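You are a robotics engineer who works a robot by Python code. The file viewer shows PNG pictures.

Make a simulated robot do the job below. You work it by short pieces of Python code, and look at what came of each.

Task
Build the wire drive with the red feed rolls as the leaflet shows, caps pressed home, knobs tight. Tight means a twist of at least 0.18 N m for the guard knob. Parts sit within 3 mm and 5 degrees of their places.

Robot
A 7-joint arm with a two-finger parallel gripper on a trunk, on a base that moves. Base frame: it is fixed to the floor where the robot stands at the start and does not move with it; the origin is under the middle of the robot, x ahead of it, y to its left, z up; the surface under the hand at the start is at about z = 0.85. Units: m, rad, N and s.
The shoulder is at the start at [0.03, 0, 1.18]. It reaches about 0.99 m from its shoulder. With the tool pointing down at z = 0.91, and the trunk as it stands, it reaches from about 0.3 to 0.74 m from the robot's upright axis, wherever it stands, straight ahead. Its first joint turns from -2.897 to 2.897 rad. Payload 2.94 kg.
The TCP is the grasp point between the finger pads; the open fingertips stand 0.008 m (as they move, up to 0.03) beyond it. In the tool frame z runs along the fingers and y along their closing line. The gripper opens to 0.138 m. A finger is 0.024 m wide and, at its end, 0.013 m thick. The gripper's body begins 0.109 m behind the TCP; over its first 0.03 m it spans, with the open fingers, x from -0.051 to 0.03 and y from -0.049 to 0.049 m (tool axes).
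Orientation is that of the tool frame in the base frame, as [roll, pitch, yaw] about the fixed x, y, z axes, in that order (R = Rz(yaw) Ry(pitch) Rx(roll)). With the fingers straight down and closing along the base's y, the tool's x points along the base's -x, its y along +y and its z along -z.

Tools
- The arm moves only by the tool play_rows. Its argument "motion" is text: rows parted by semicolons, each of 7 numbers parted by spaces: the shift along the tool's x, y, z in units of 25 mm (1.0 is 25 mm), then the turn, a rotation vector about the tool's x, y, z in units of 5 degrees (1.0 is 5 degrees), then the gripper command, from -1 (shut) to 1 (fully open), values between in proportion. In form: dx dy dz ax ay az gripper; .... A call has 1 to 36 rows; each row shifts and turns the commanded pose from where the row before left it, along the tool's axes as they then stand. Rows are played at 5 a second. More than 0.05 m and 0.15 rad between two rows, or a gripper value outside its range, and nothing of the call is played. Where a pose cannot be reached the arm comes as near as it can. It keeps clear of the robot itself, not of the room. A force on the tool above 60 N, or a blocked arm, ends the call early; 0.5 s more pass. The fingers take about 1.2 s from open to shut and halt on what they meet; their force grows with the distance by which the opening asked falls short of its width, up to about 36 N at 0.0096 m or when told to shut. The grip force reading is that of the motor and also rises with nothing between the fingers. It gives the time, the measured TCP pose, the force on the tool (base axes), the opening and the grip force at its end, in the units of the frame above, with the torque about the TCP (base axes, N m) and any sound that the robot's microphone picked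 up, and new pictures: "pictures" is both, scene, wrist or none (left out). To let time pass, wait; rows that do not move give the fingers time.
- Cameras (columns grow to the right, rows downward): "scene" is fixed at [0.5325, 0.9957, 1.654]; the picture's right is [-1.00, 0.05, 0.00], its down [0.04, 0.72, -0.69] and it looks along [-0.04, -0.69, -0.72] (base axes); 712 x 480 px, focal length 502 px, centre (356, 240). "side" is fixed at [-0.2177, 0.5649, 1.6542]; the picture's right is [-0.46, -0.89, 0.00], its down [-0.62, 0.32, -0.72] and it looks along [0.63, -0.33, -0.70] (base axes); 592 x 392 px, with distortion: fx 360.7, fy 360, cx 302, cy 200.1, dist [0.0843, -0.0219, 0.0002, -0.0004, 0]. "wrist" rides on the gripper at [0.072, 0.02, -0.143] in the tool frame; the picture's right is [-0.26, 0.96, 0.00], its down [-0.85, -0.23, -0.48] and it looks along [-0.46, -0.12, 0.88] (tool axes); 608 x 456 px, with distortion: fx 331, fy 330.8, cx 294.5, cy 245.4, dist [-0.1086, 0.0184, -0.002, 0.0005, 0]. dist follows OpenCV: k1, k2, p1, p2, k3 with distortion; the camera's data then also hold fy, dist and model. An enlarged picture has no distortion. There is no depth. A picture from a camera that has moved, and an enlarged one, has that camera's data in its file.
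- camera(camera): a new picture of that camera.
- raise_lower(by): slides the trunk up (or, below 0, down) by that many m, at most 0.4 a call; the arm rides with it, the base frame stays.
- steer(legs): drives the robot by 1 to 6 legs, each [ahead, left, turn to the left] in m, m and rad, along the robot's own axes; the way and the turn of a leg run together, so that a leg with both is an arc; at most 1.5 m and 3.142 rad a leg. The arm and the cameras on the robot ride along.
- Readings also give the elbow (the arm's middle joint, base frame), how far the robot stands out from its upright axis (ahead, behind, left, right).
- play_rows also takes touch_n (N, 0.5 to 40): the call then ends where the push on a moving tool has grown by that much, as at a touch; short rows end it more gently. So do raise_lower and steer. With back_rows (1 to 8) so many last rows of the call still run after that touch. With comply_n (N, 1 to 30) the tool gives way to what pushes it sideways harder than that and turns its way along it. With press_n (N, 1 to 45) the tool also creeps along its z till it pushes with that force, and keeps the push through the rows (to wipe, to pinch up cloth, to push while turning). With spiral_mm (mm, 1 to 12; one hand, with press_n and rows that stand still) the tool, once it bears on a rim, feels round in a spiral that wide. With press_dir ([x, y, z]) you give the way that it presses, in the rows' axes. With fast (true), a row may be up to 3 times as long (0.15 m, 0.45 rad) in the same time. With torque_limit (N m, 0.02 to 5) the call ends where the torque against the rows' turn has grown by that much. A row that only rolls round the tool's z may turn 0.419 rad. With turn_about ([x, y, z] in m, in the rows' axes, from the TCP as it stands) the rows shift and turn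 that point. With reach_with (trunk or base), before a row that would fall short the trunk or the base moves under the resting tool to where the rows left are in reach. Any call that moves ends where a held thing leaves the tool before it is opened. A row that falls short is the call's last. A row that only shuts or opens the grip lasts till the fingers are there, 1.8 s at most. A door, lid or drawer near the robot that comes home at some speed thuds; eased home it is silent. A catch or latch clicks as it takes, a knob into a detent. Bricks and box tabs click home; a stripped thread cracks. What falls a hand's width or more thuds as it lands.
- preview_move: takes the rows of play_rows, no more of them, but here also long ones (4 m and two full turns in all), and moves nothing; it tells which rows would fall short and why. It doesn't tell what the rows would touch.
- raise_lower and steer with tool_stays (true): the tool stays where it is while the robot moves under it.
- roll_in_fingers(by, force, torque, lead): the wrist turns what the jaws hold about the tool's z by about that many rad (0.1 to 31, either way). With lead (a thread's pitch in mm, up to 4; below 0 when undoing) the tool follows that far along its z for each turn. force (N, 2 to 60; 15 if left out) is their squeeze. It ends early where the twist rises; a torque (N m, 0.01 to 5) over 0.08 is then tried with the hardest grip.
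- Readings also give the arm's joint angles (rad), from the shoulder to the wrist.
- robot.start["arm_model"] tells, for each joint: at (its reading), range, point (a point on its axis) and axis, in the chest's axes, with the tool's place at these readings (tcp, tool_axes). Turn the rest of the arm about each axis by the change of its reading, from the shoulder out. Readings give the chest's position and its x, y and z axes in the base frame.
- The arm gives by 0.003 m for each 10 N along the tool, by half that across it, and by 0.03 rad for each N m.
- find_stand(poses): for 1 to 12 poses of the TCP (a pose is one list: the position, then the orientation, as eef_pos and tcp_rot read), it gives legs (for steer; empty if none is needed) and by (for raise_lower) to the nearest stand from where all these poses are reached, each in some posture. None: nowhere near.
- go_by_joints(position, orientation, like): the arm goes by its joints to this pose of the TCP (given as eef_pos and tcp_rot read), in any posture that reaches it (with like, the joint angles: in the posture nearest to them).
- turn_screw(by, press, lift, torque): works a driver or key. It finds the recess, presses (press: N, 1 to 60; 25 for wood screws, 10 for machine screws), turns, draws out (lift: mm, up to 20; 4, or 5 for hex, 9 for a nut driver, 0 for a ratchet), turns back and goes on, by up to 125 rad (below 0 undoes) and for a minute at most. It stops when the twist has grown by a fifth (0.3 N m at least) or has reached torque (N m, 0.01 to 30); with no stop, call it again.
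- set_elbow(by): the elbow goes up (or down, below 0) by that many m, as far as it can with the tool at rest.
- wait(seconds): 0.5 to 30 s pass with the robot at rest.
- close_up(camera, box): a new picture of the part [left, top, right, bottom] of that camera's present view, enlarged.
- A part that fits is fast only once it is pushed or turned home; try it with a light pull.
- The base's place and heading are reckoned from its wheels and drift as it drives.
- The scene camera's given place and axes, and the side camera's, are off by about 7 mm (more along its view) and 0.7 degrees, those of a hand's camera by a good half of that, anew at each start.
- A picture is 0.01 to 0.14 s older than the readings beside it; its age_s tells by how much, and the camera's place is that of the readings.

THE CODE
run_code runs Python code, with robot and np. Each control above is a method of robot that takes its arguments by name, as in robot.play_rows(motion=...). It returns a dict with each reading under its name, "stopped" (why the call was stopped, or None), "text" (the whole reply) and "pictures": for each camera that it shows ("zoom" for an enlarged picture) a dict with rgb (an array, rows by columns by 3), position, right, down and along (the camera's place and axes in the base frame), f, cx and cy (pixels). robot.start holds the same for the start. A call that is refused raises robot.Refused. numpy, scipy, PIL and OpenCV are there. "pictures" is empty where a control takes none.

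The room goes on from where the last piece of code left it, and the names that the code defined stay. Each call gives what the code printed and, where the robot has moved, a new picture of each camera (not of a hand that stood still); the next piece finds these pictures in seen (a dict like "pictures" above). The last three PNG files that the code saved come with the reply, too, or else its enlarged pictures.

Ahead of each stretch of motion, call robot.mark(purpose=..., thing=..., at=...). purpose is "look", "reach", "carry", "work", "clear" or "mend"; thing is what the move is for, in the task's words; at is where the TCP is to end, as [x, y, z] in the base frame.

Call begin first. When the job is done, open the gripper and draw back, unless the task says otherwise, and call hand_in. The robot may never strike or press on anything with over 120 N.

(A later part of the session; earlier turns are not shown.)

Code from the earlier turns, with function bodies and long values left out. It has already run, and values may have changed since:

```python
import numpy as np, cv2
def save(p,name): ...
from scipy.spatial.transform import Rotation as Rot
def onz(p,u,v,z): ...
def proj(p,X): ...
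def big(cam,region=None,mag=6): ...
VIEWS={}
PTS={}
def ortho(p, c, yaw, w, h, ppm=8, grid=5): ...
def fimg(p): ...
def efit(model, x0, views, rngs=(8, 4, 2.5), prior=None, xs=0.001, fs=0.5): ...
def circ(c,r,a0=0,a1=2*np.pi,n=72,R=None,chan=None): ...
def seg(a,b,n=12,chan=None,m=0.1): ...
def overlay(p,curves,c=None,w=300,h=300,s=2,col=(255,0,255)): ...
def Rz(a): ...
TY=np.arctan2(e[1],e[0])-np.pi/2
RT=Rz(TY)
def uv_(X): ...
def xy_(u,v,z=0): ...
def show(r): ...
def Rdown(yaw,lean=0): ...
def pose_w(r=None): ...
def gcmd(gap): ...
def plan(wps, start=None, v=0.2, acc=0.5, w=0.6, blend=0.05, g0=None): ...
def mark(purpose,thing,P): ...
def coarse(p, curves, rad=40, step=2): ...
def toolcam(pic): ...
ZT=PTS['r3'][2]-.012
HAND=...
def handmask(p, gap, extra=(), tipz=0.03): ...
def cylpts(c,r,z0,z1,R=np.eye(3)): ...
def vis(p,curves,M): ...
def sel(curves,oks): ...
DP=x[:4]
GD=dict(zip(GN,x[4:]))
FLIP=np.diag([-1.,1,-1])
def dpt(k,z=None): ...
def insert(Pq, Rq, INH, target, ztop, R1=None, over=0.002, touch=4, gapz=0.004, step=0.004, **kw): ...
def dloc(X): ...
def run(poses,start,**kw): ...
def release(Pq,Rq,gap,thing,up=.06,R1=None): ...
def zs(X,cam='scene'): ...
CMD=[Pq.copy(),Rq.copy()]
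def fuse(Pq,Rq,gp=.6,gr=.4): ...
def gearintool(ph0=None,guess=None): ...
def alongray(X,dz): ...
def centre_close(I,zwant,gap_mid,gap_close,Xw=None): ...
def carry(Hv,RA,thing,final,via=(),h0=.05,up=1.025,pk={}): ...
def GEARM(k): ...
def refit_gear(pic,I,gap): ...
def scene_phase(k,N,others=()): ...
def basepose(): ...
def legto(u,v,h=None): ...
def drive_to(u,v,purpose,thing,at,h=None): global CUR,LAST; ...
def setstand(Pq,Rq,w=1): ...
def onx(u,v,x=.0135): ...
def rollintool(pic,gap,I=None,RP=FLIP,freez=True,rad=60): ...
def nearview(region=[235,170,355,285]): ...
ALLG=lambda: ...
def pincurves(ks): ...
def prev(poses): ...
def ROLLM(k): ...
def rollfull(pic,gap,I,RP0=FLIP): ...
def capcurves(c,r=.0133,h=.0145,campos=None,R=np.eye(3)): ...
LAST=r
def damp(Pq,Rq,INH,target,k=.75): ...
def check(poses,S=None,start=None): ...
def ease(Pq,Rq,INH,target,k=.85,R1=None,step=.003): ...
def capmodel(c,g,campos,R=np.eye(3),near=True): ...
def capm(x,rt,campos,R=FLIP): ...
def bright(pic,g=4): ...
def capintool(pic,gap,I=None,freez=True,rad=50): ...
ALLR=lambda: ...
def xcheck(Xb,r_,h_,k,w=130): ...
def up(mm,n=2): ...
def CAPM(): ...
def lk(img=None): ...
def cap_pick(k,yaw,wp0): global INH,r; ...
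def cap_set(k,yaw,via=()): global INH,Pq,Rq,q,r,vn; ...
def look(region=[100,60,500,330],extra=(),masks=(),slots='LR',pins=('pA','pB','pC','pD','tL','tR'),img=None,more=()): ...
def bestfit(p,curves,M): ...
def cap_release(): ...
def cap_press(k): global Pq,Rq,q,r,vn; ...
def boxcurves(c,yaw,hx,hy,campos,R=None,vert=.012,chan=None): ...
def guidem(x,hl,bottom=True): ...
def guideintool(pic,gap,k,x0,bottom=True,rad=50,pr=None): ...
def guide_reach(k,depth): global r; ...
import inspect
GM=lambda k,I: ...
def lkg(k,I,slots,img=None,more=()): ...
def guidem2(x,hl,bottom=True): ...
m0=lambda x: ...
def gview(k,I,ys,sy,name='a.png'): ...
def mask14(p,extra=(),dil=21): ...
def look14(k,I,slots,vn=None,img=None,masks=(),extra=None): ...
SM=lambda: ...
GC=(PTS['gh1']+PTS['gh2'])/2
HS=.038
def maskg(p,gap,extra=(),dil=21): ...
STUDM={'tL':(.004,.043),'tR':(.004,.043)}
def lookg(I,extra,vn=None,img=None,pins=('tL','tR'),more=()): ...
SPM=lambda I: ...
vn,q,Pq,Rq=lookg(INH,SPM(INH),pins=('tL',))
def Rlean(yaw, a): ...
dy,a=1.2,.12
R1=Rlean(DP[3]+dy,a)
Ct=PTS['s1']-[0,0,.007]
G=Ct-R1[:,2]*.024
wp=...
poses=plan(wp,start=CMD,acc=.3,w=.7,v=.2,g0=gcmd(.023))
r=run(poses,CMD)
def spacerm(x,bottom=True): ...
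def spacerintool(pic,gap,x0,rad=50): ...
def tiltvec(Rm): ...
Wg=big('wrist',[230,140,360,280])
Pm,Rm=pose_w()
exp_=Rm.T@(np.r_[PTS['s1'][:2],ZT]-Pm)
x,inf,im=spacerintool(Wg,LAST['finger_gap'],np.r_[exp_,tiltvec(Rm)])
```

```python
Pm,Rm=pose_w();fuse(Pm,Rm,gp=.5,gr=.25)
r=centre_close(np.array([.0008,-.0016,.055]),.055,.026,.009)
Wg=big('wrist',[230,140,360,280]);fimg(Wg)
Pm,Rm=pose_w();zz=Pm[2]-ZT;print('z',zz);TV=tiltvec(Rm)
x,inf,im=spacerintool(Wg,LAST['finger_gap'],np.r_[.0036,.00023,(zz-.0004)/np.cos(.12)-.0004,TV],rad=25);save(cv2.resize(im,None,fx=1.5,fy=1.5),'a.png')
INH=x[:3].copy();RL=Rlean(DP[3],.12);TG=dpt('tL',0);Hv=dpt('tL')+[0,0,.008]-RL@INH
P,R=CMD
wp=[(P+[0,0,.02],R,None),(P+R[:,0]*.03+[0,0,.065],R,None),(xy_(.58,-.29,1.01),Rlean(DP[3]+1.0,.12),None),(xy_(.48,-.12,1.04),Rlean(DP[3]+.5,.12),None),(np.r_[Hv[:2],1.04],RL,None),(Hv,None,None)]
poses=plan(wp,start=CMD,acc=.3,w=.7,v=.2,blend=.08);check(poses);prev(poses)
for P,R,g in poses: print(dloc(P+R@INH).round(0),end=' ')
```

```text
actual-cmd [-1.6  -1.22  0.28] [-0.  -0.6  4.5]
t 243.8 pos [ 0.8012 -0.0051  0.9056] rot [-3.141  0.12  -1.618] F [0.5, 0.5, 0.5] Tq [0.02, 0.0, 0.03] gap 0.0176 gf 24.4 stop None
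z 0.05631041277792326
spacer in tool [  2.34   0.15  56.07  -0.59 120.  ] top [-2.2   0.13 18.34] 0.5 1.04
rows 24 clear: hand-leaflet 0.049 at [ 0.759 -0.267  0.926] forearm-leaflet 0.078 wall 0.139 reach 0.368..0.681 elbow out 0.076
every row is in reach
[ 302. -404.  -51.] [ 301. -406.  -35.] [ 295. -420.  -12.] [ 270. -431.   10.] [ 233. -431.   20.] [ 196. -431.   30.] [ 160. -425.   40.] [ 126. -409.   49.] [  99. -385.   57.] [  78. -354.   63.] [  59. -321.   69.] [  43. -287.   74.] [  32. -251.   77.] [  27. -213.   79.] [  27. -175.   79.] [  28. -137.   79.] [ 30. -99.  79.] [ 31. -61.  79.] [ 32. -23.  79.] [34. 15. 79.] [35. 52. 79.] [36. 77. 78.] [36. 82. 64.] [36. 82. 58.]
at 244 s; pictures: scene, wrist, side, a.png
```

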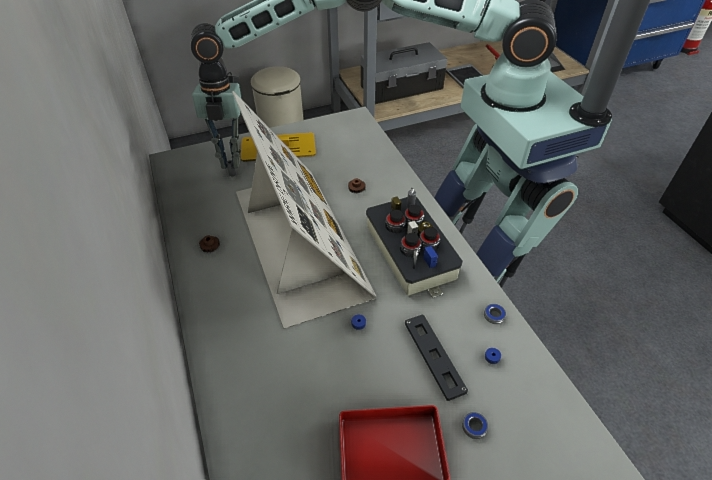

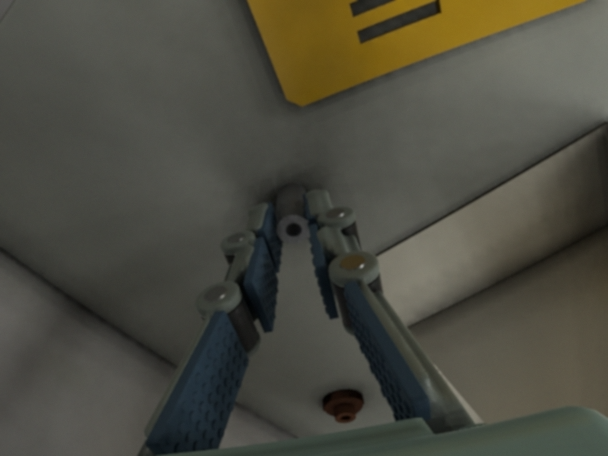

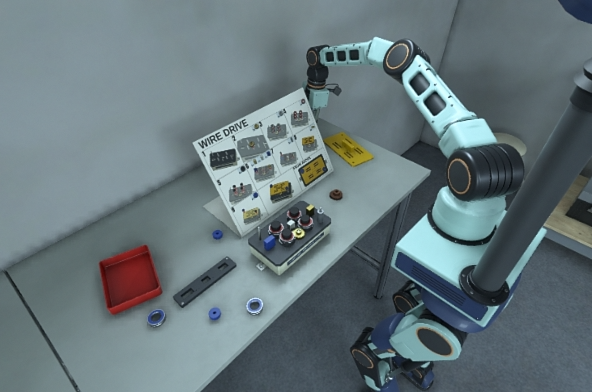

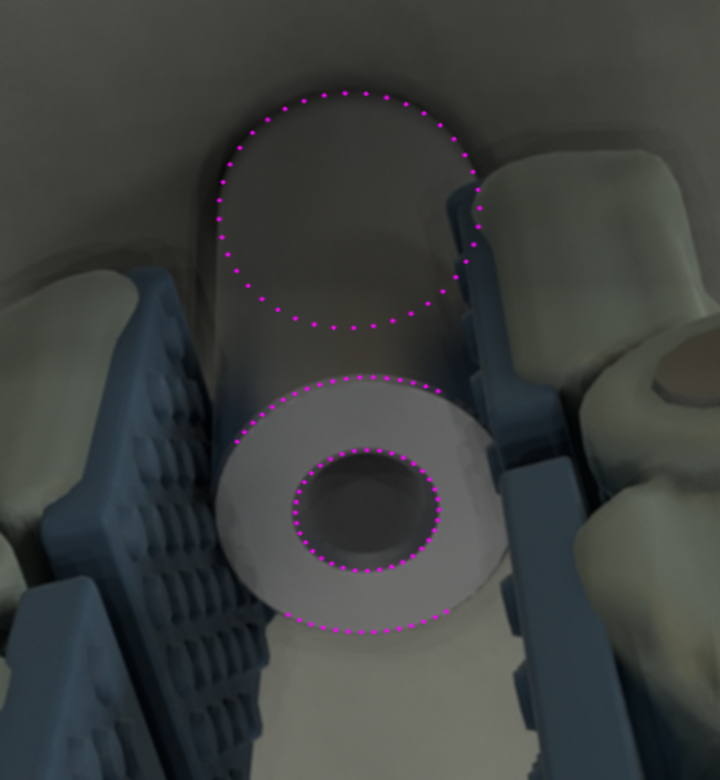

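```python
mark('carry','second spacer',TG-RL@INH)
r=run(poses,CMD);assert not r['stopped']
Wg=big('wrist',[230,140,360,280]);fimg(Wg)
x,inf,im=spacerintool(Wg,LAST['finger_gap'],np.r_[INH,TV],rad=0);save(cv2.resize(im,None,fx=1.5,fy=1.5),'a.png')
RSP=Rot.from_rotvec([*TV,0]).as_matrix()
SPM2=lambda I:[cylpts(I,.0102,-HS,.001,R=RSP)]
vn,q,Pq,Rq=lookg(INH,SPM2(INH),img='b.png',pins=('tR',))
```

```text
t 248.9 pos [0.3934 0.3765 1.0186] rot [ 3.139  0.12  -2.824] F [0.4, -0.2, -0.7] Tq [-0.03, 0.0, -0.03] gap 0.0176 gf 25.2 stop None
 rows 24 err mm [ 1.4   0.91 -0.38] rot err [ 2.4  0.8 -1.1] elbow [ 0.301 -0.015  1.484] J [-0.14, 0.504, 0.698, 1.892, -0.55, 0.834, 1.129]
spacer in tool [ 2.400e+00 -2.000e-02  5.606e+01 -5.900e-01  1.200e+02] top [-2.15 -0.04 18.33] 0.53 0.88
w87 {'med': 0.2, 'inl': 0.98, 'n': 170} vis-read mm [-0.55 -0.16 -0.02] rot [2.1 0.1 0.5] tilt [120.3   4.5]
 part at [36.94 82.38 58.01] yaw -0.0011
at 249 s; pictures: scene, wrist, side, a.png, b.png
```

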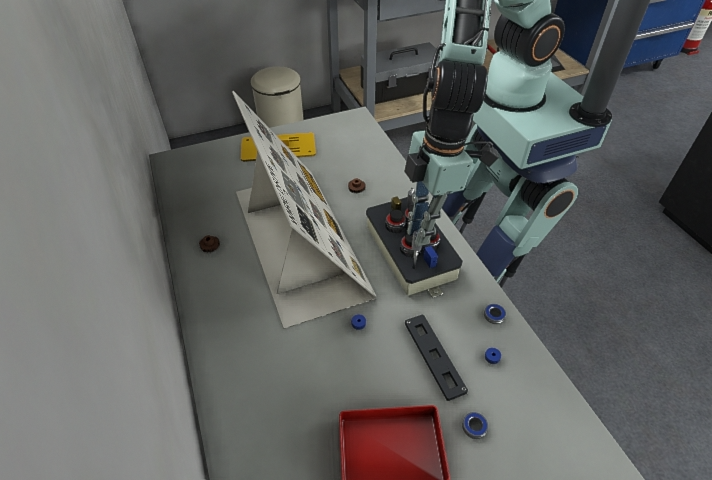

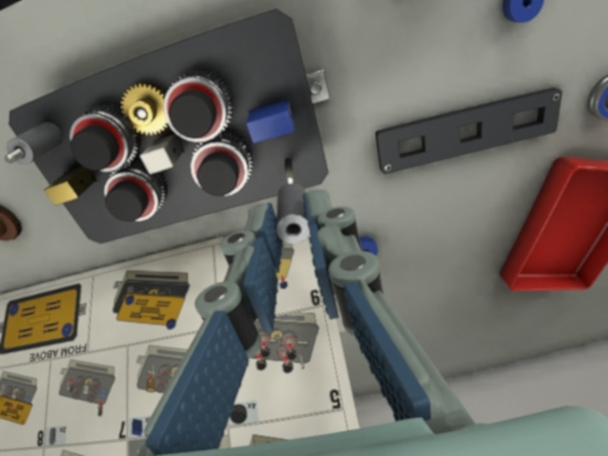

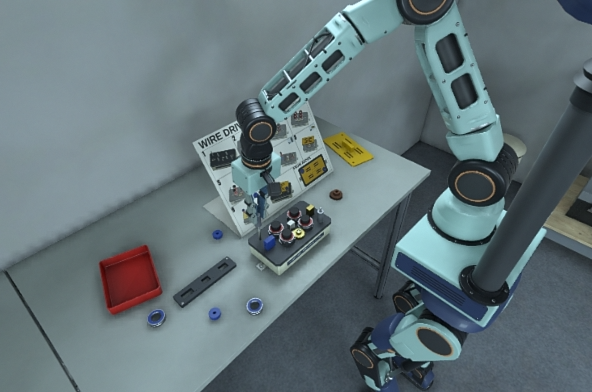

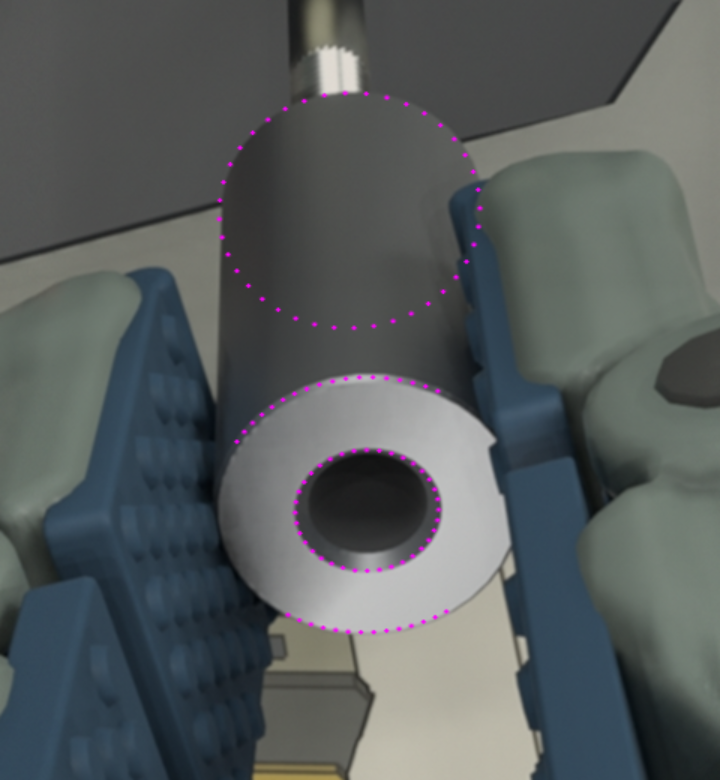

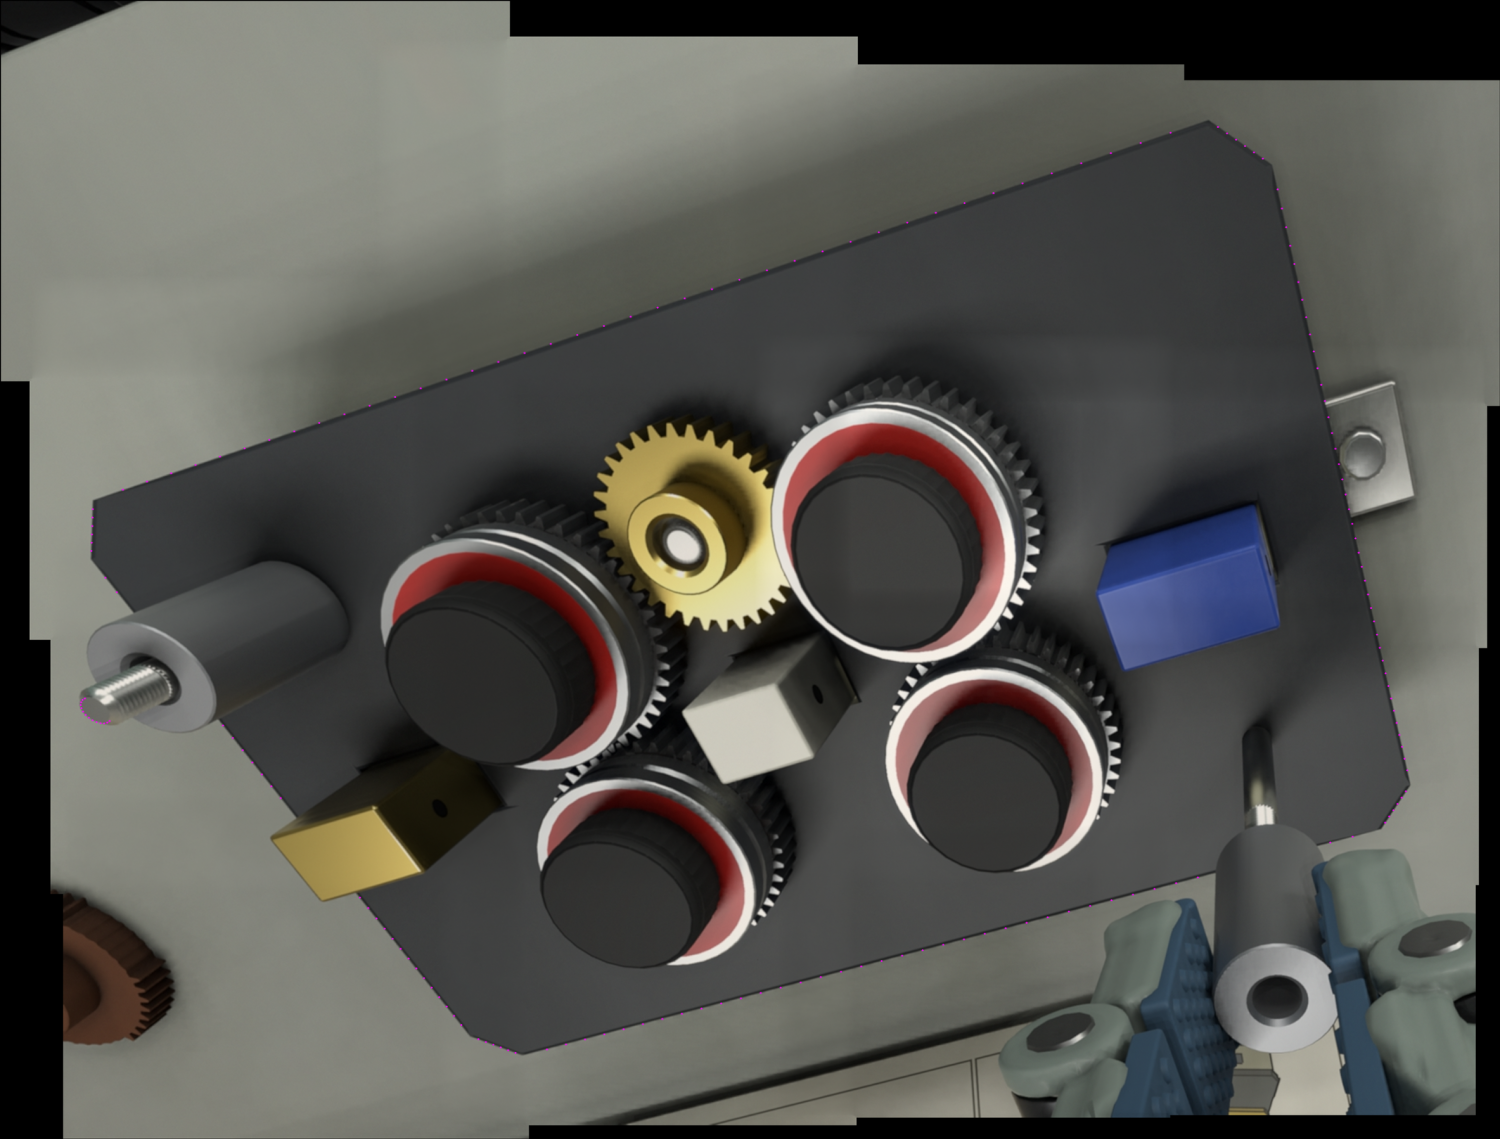

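```python
INH=np.array([.00275,.0001,.0553]);print(dloc(Pq+Rq@INH))
r=insert(Pq,Rq,INH,damp(Pq,Rq,INH,TG,.85),dpt('tL')[2],gapz=.004,over=.002,touch=6,step=.005)
vn,q,Pq,Rq=lookg(INH,SPM2(INH),pins=('tR',))
Wg=big('wrist',[230,140,360,280]);fimg(Wg)
x,inf,im=spacerintool(Wg,LAST['finger_gap'],np.r_[INH,TV],rad=0);save(cv2.resize(im,None,fx=1.5,fy=1.5),'a.png')
```

```text
[36.44545523 82.32213665 58.72656268]
t 251.9 pos [0.3934 0.3763 0.9593] rot [ 3.14   0.124 -2.822] F [1.4, 0.7, 2.7] Tq [-0.02, -0.11, -0.02] gap 0.0176 gf 24.9 stop None
went down 59.3 of 58.7 mm to seat
w88 {'med': 0.13, 'inl': 0.99, 'n': 128} vis-read mm [-0.84 -1.22  0.07] rot [ 3.2  1.1 -0.6] tilt [123.7   5. ]
 part at [35.95 81.25 -0.47] yaw -0.0004
spacer in tool [  2.86   0.19  55.29  -0.59 120.  ] top [-1.69  0.17 17.56] 0.7 0.64
at 252 s; pictures: scene, wrist, side, a.png
```

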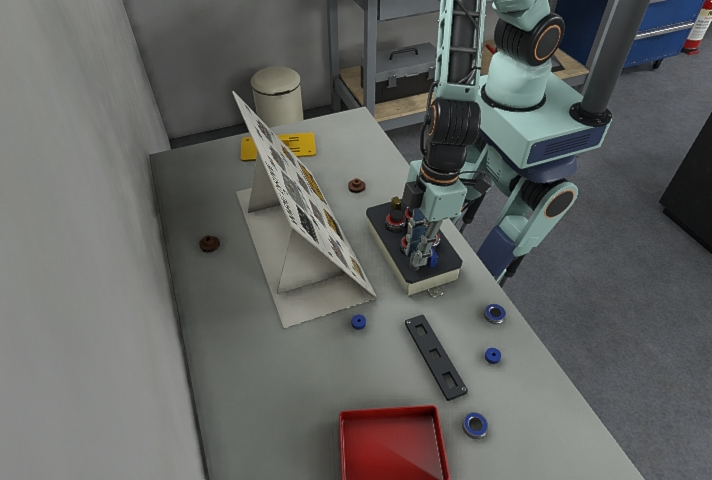

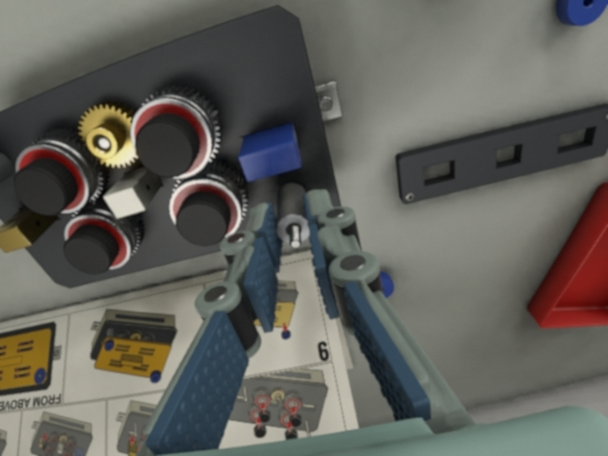

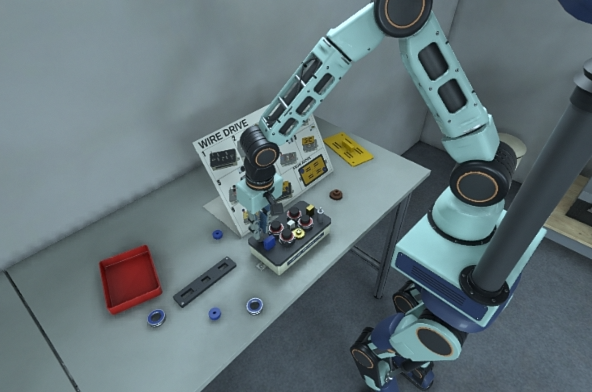

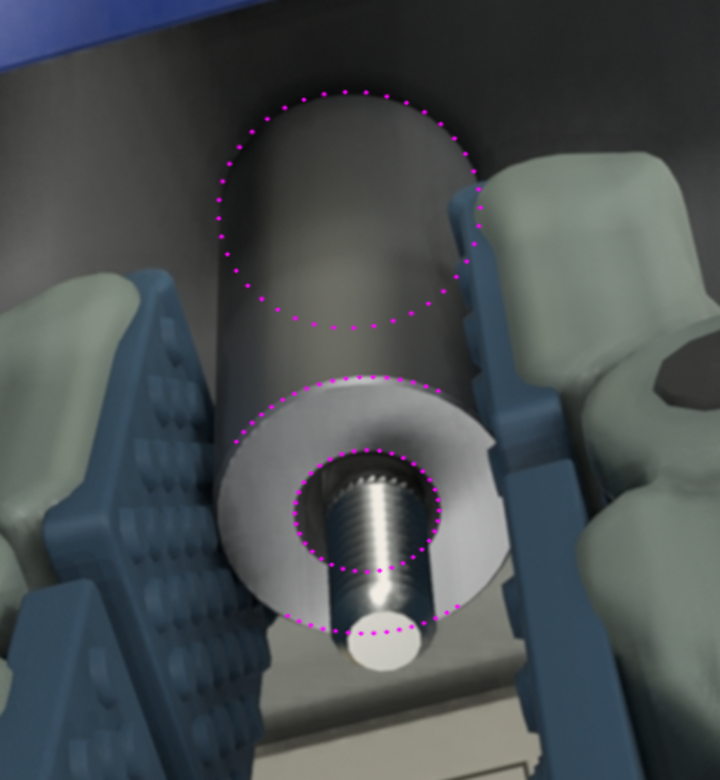

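```python
STUDM['tL']=(.0105,.039)
Sd=big('side',[190,85,340,240]);print(Sd['rgb'].shape);save(cv2.resize(Sd['rgb'],None,fx=1.8,fy=1.8,interpolation=cv2.INTER_CUBIC),'a.png')
print([ (k,VIEWS[k]['cam'],'rgb' in VIEWS[k]['pic']) for k in VIEWS if 'rgb' in VIEWS[k]['pic']])
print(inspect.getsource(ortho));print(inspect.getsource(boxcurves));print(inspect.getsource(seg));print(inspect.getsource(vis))
```

```text
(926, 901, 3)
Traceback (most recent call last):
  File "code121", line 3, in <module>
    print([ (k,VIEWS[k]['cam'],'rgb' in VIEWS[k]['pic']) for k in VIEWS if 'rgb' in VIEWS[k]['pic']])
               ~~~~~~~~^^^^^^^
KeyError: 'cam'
at 252 s; pictures: a.png
```

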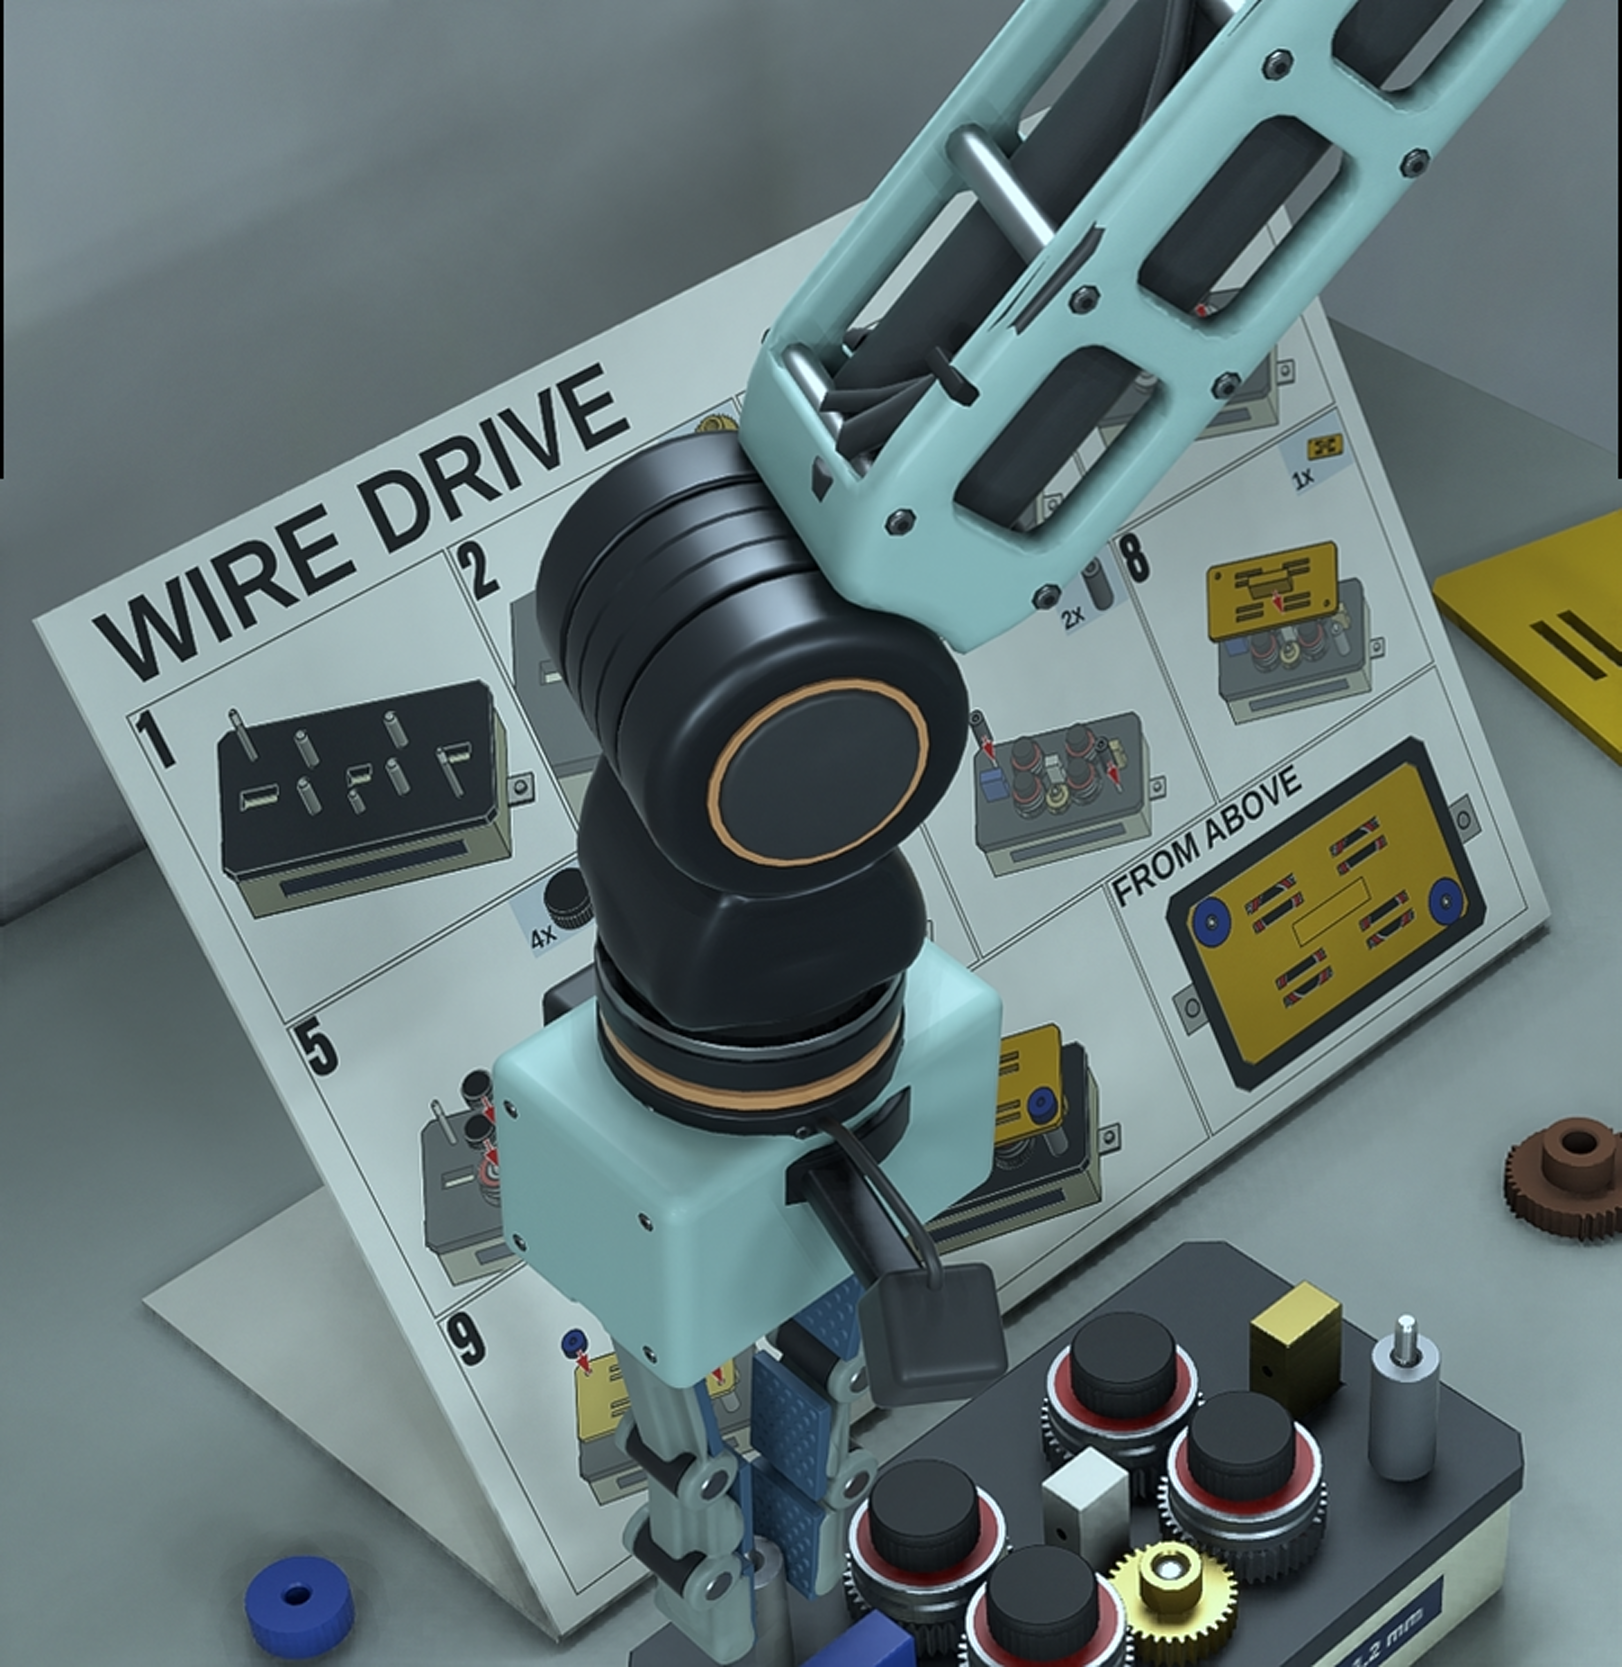

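```python
d_=PTS['gh2']-PTS['gh1'];gyaw=np.arctan2(d_[1],d_[0])-np.arctan2(GD['ty'],GD['tx'])   # guard local axes as the drive's; gh2 plays tL
print('guard yaw',gyaw,'long axis vs u',np.degrees(gyaw+np.pi/2-TY))
GG=dict(hx=.052,hy=.098,ch=.006,th=.006,wx=.007,wy=.028,hh=.022)
def guardm(c,R,g,cam,holes=(1,-1),handle=True,outline=True):
    L=lambda a,b,z=0:np.array(c)+R@np.array([a,b,z]);out=[];hx,hy,ch=g['hx'],g['hy'],g['ch'];cl=R.T@(cam-c)
    poly=np.array([(hx,hy-ch),(hx-ch,hy),(-hx+ch,hy),(-hx,hy-ch),(-hx,-hy+ch),(-hx+ch,-hy),(hx-ch,-hy),(hx,-hy+ch)])
    if outline:
      for i in range(8):
        a,b=poly[i],poly[(i+1)%8];N=5 if i%2==0 else 40;out.append(seg(L(*a),L(*b),n=N,m=.2 if N==5 else .03))
    for s_ in holes: out.append(circ(L(s_*GD['tx'],s_*GD['ty']),g.get('rh',.0036),n=24,R=R))
    if handle:
        qq=[(g['wx'],g['wy']),(-g['wx'],g['wy']),(-g['wx'],-g['wy']),(g['wx'],-g['wy'])]
        for i in range(4): out.append(seg(L(*qq[i],g['hh']),L(*qq[(i+1)%4],g['hh']),n=8 if i%2==0 else 24,m=.1))
        for i in range(4): out.append(seg(L(*qq[i],0.001),L(*qq[i],g['hh']),n=8,m=.1))
    return out
GV=[zs(GC,cam) for cam in('scene','side')]
save(np.vstack([overlay(p,guardm(GC,Rz(gyaw),GG,p['position']),GC,560,280,3) for p in GV]),'a.png')
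```

```text
guard yaw -1.4959249092943603 long axis vs u -14.882588390027395
at 252 s; pictures: a.png
```

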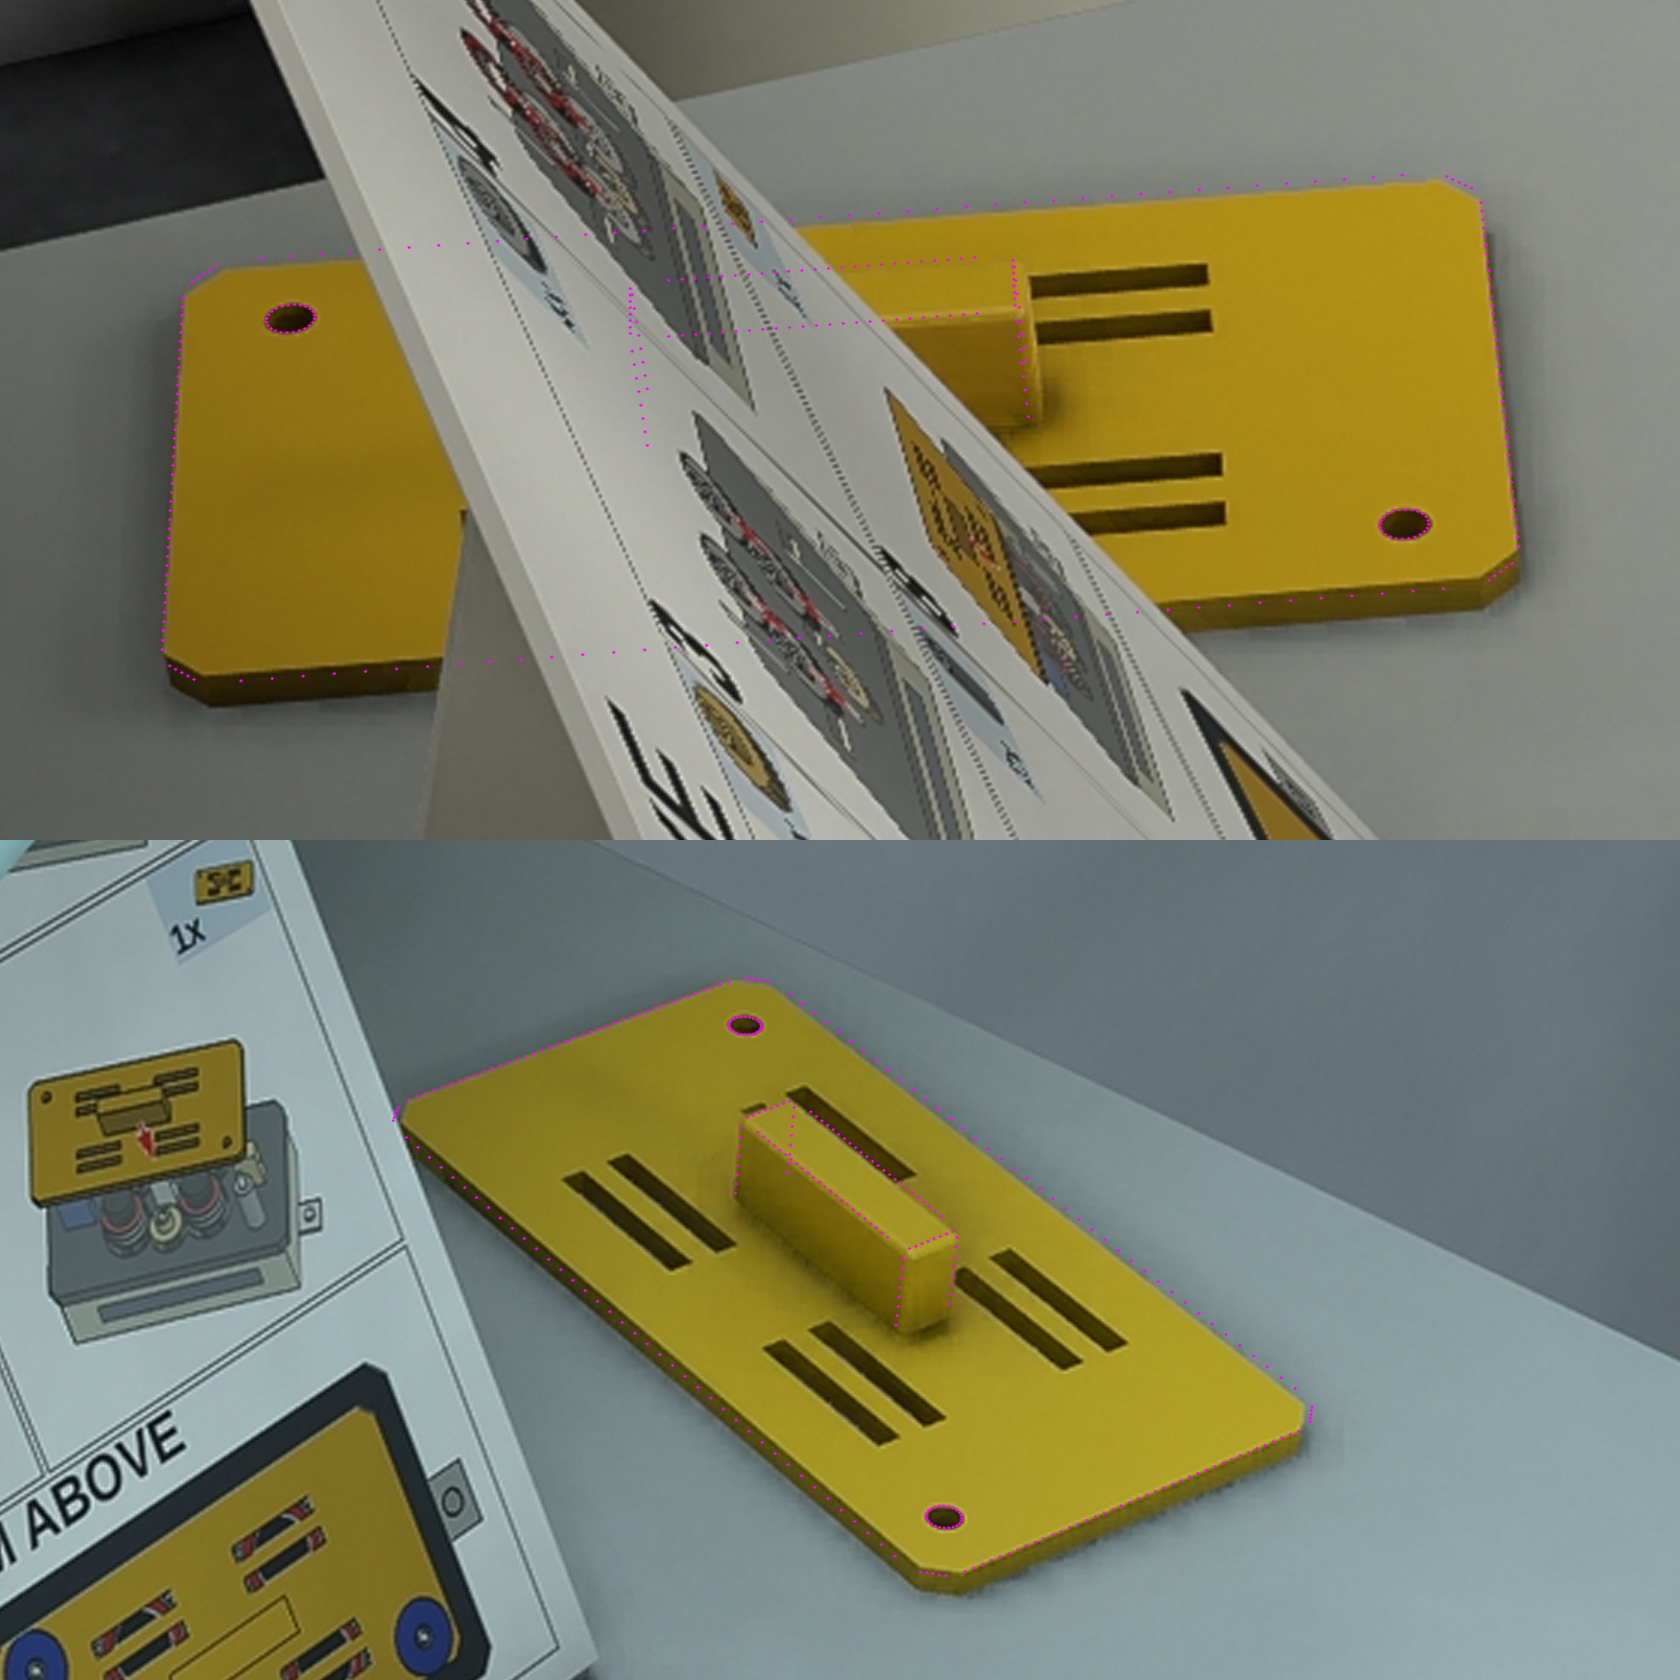

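```python
Ms=[np.zeros(p['rgb'].shape[:2],np.uint8) for p in GV]
c0=proj(GV[0],GC);cv2.fillPoly(Ms[0],[(np.array([(230,0),(590,0),(1400,840),(410,840),(440,480)])/3+c0-[280,140]).astype(np.int32)],1)
keys=['hx','hy','ch','wx','wy','hh'];GG.update(hx=.050,wy=.030)
def gmod(y,i):
    g={**GG,**dict(zip(keys,y[3:]))};return guardm(np.r_[y[:2],GC[2]],Rz(y[2]),g,GV[i]['position'])[:14]
y0=np.r_[GC[:2],gyaw,[GG[k] for k in keys]];oks=[vis(GV[i],gmod(y0,i),Ms[i]) for i in(0,1)]
y,inf=efit(lambda y,i:sel(gmod(y,i),oks[i]),y0,GV,rngs=(3,2,1.5));print((y-y0)*1000,dict(zip(keys,(y[3:]*1000).round(2))),inf['inl'],inf['med'])
GC=np.r_[y[:2],GC[2]];gyaw=y[2];GG.update(dict(zip(keys,y[3:])))
fuse(Pq,Rq)
RGd=Rdown(gyaw+np.pi/2);G=GC+[0,0,.038]
wp=[(np.r_[CMD[0][:2],1.02],CMD[1],gcmd(.023)),(xy_(.49,-.16,1.015),Rdown(gyaw+np.pi/2+.08),gcmd(.034)),(np.r_[G[:2],.965],RGd,gcmd(.040)),(G,RGd,gcmd(.036))]
poses=plan(wp,start=CMD,acc=.33,w=.7,v=.2,g0=gcmd(.023),blend=.06);check(poses);prev(poses)
for P,R,g in poses: print(dloc(P+R[:,2]*.03).round(0),end=' ')
```

```text
[-0.06836362  0.05081746  0.01595758 -0.08543672 -0.14836132  0.0256744
 -0.16306442  0.18789262 -0.89858786] {'hx': np.float64(49.91), 'hy': np.float64(97.85), 'ch': np.float64(6.03), 'wx': np.float64(6.84), 'wy': np.float64(30.19), 'hh': np.float64(21.1)} 0.9940357852882704 0.13671915097118942
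actual-cmd [0.8  0.43 1.11] [ 6.  -2.1  0.2]
rows 21 clear: hand-leaflet 0.046 at [ 0.576 -0.268  0.982] forearm-leaflet 0.138 wall 0.275 reach 0.389..0.577 elbow out 0.115
every row is in reach
[35. 81. 31.] [35. 81. 50.] [35. 71. 80.] [34. 33. 85.] [34. -7. 84.] [ 33. -46.  84.] [ 33. -86.  83.] [  32. -125.   83.] [  32. -165.   82.] [  31. -204.   82.] [  31. -244.   81.] [  34. -283.   79.] [  47. -320.   74.] [  68. -352.   66.] [  92. -382.   57.] [ 116. -412.   48.] [ 140. -442.   39.] [ 160. -466.   16.] [ 162. -469.  -15.] [ 162. -469.  -35.] [ 162. -469.  -41.]
at 252 s; pictures: scene, wrist, side
```

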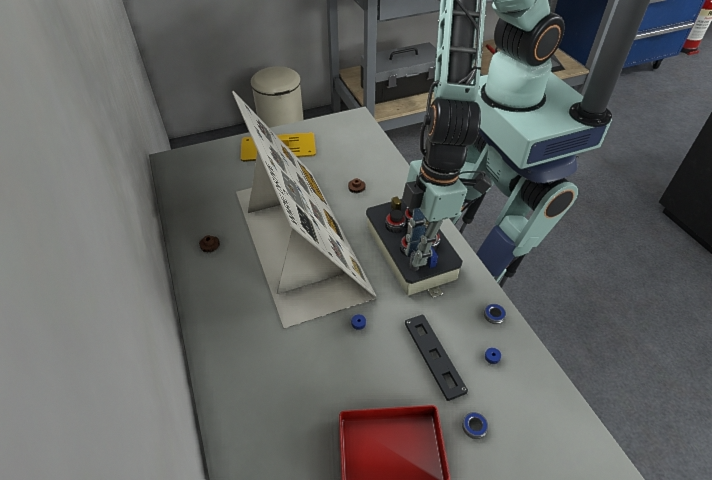

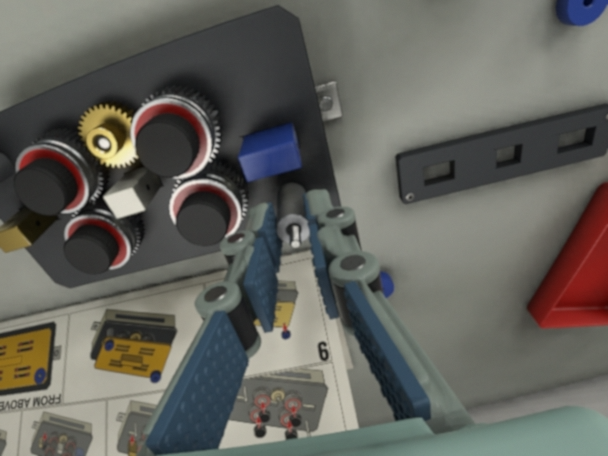

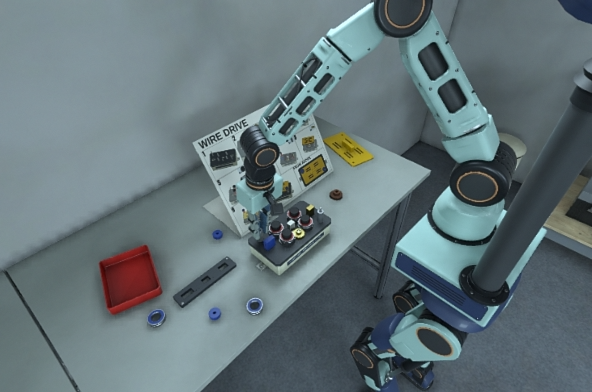

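```python
r=release(CMD[0],CMD[1],.023,'second spacer');show(r)
mark('reach','guard',G);r=run(poses,CMD);assert not r['stopped']
RG0=np.array([[0,-1,0],[-1,0,0],[0,0,-1.]])  # guard axes in the tool frame
print((RGd.T@Rz(gyaw)).round(3))
def guardintool(x0,pic=None,rngs=(25,12,5,2.5),pr=None,img='a.png',outline=True):
    p=big('wrist',[150,0,440,400]) if pic is None else pic;fimg(p);qt=toolcam(p);M=maskg(p,LAST['finger_gap'],dil=31)
    def m(x):
        R=Rot.from_rotvec(x[3:]).as_matrix()@RG0;cv=guardm(x[:3],R,GG,qt['position'],handle=False,outline=outline);L=lambda a,b:x[:3]+R@[a,b,0]
        for sx in(-1,1):
            for sy in(-1,1):
                for xc in VENT['x']:
                    qq=[(sx*xc+VENT['w'],sy*VENT['y0']),(sx*xc-VENT['w'],sy*VENT['y0']),(sx*xc-VENT['w'],sy*VENT['y1']),(sx*xc+VENT['w'],sy*VENT['y1'])]
                    if VENT['on']: cv+=[seg(L(*qq[i]),L(*qq[(i+1)%4]),n=4 if i%2==0 else 12,m=.25 if i%2==0 else .1) for i in range(4)]
        return cv
    x0=np.array(x0,float);oks=vis(qt,m(x0),M)
    x,inf=efit(lambda x,i:sel(m(x),oks),x0,[qt],rngs=rngs,prior=np.array([.003,.003,.001,.002,.002,.01]) if pr is None else pr)
    print('guard in tool',(x*1000).round(2),round(inf['inl'],2),round(inf['med'],2),inf['n'])
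    if img:
        im=overlay(qt,sel(m(x),oks),None,w=2400,h=3400,s=1);ys,xs=np.where(im.sum(2)>0);im=im[ys.min():ys.max(),xs.min():xs.max()];k=min(1,1600/max(im.shape));save(cv2.resize(im,None,fx=k,fy=k,interpolation=cv2.INTER_AREA),img)
    return x,p
VENT=dict(x=(.016,.026),w=.0025,y0=.02,y1=.05,on=False)
Pm,Rm=pose_w();x0=np.r_[Rm.T@(GC-Pm),Rot.from_matrix(Rm.T@Rz(gyaw)@RG0.T).as_rotvec()];print(x0*1000)
xg,Wg=guardintool(x0)
```

```text
t 252.4 pos [0.3924 0.3761 0.9587] rot [ 3.141  0.124 -2.822] F [0.5, 1.0, 0.0] Tq [-0.02, 0.01, -0.02] gap 0.023 gf 0.1 stop None
t 256.9 pos [ 0.6879 -0.1073  0.8918] rot [-3.138 -0.004 -3.085] F [0.2, 0.3, -0.2] Tq [0.02, -0.02, -0.01] gap 0.0358 gf 0.0 stop None
 rows 21 err mm [-1.12 -0.86 -1.72] rot err [-3.9  3.7 -5.5] elbow [ 0.343 -0.264  1.372] J [0.74, 0.934, 0.435, 1.457, -0.468, 0.859, 0.106]
[[-0. -1.  0.]
 [-1.  0.  0.]
 [ 0.  0. -1.]]
[-1.32360503  0.90608308 36.27054239 -3.58172451 -4.00978953 -5.45048662]
guard in tool [ -1.9   -0.71  36.29   0.41 -15.38  -2.47] 0.68 0.28 171
at 257 s; pictures: scene, wrist, side, a.png
```

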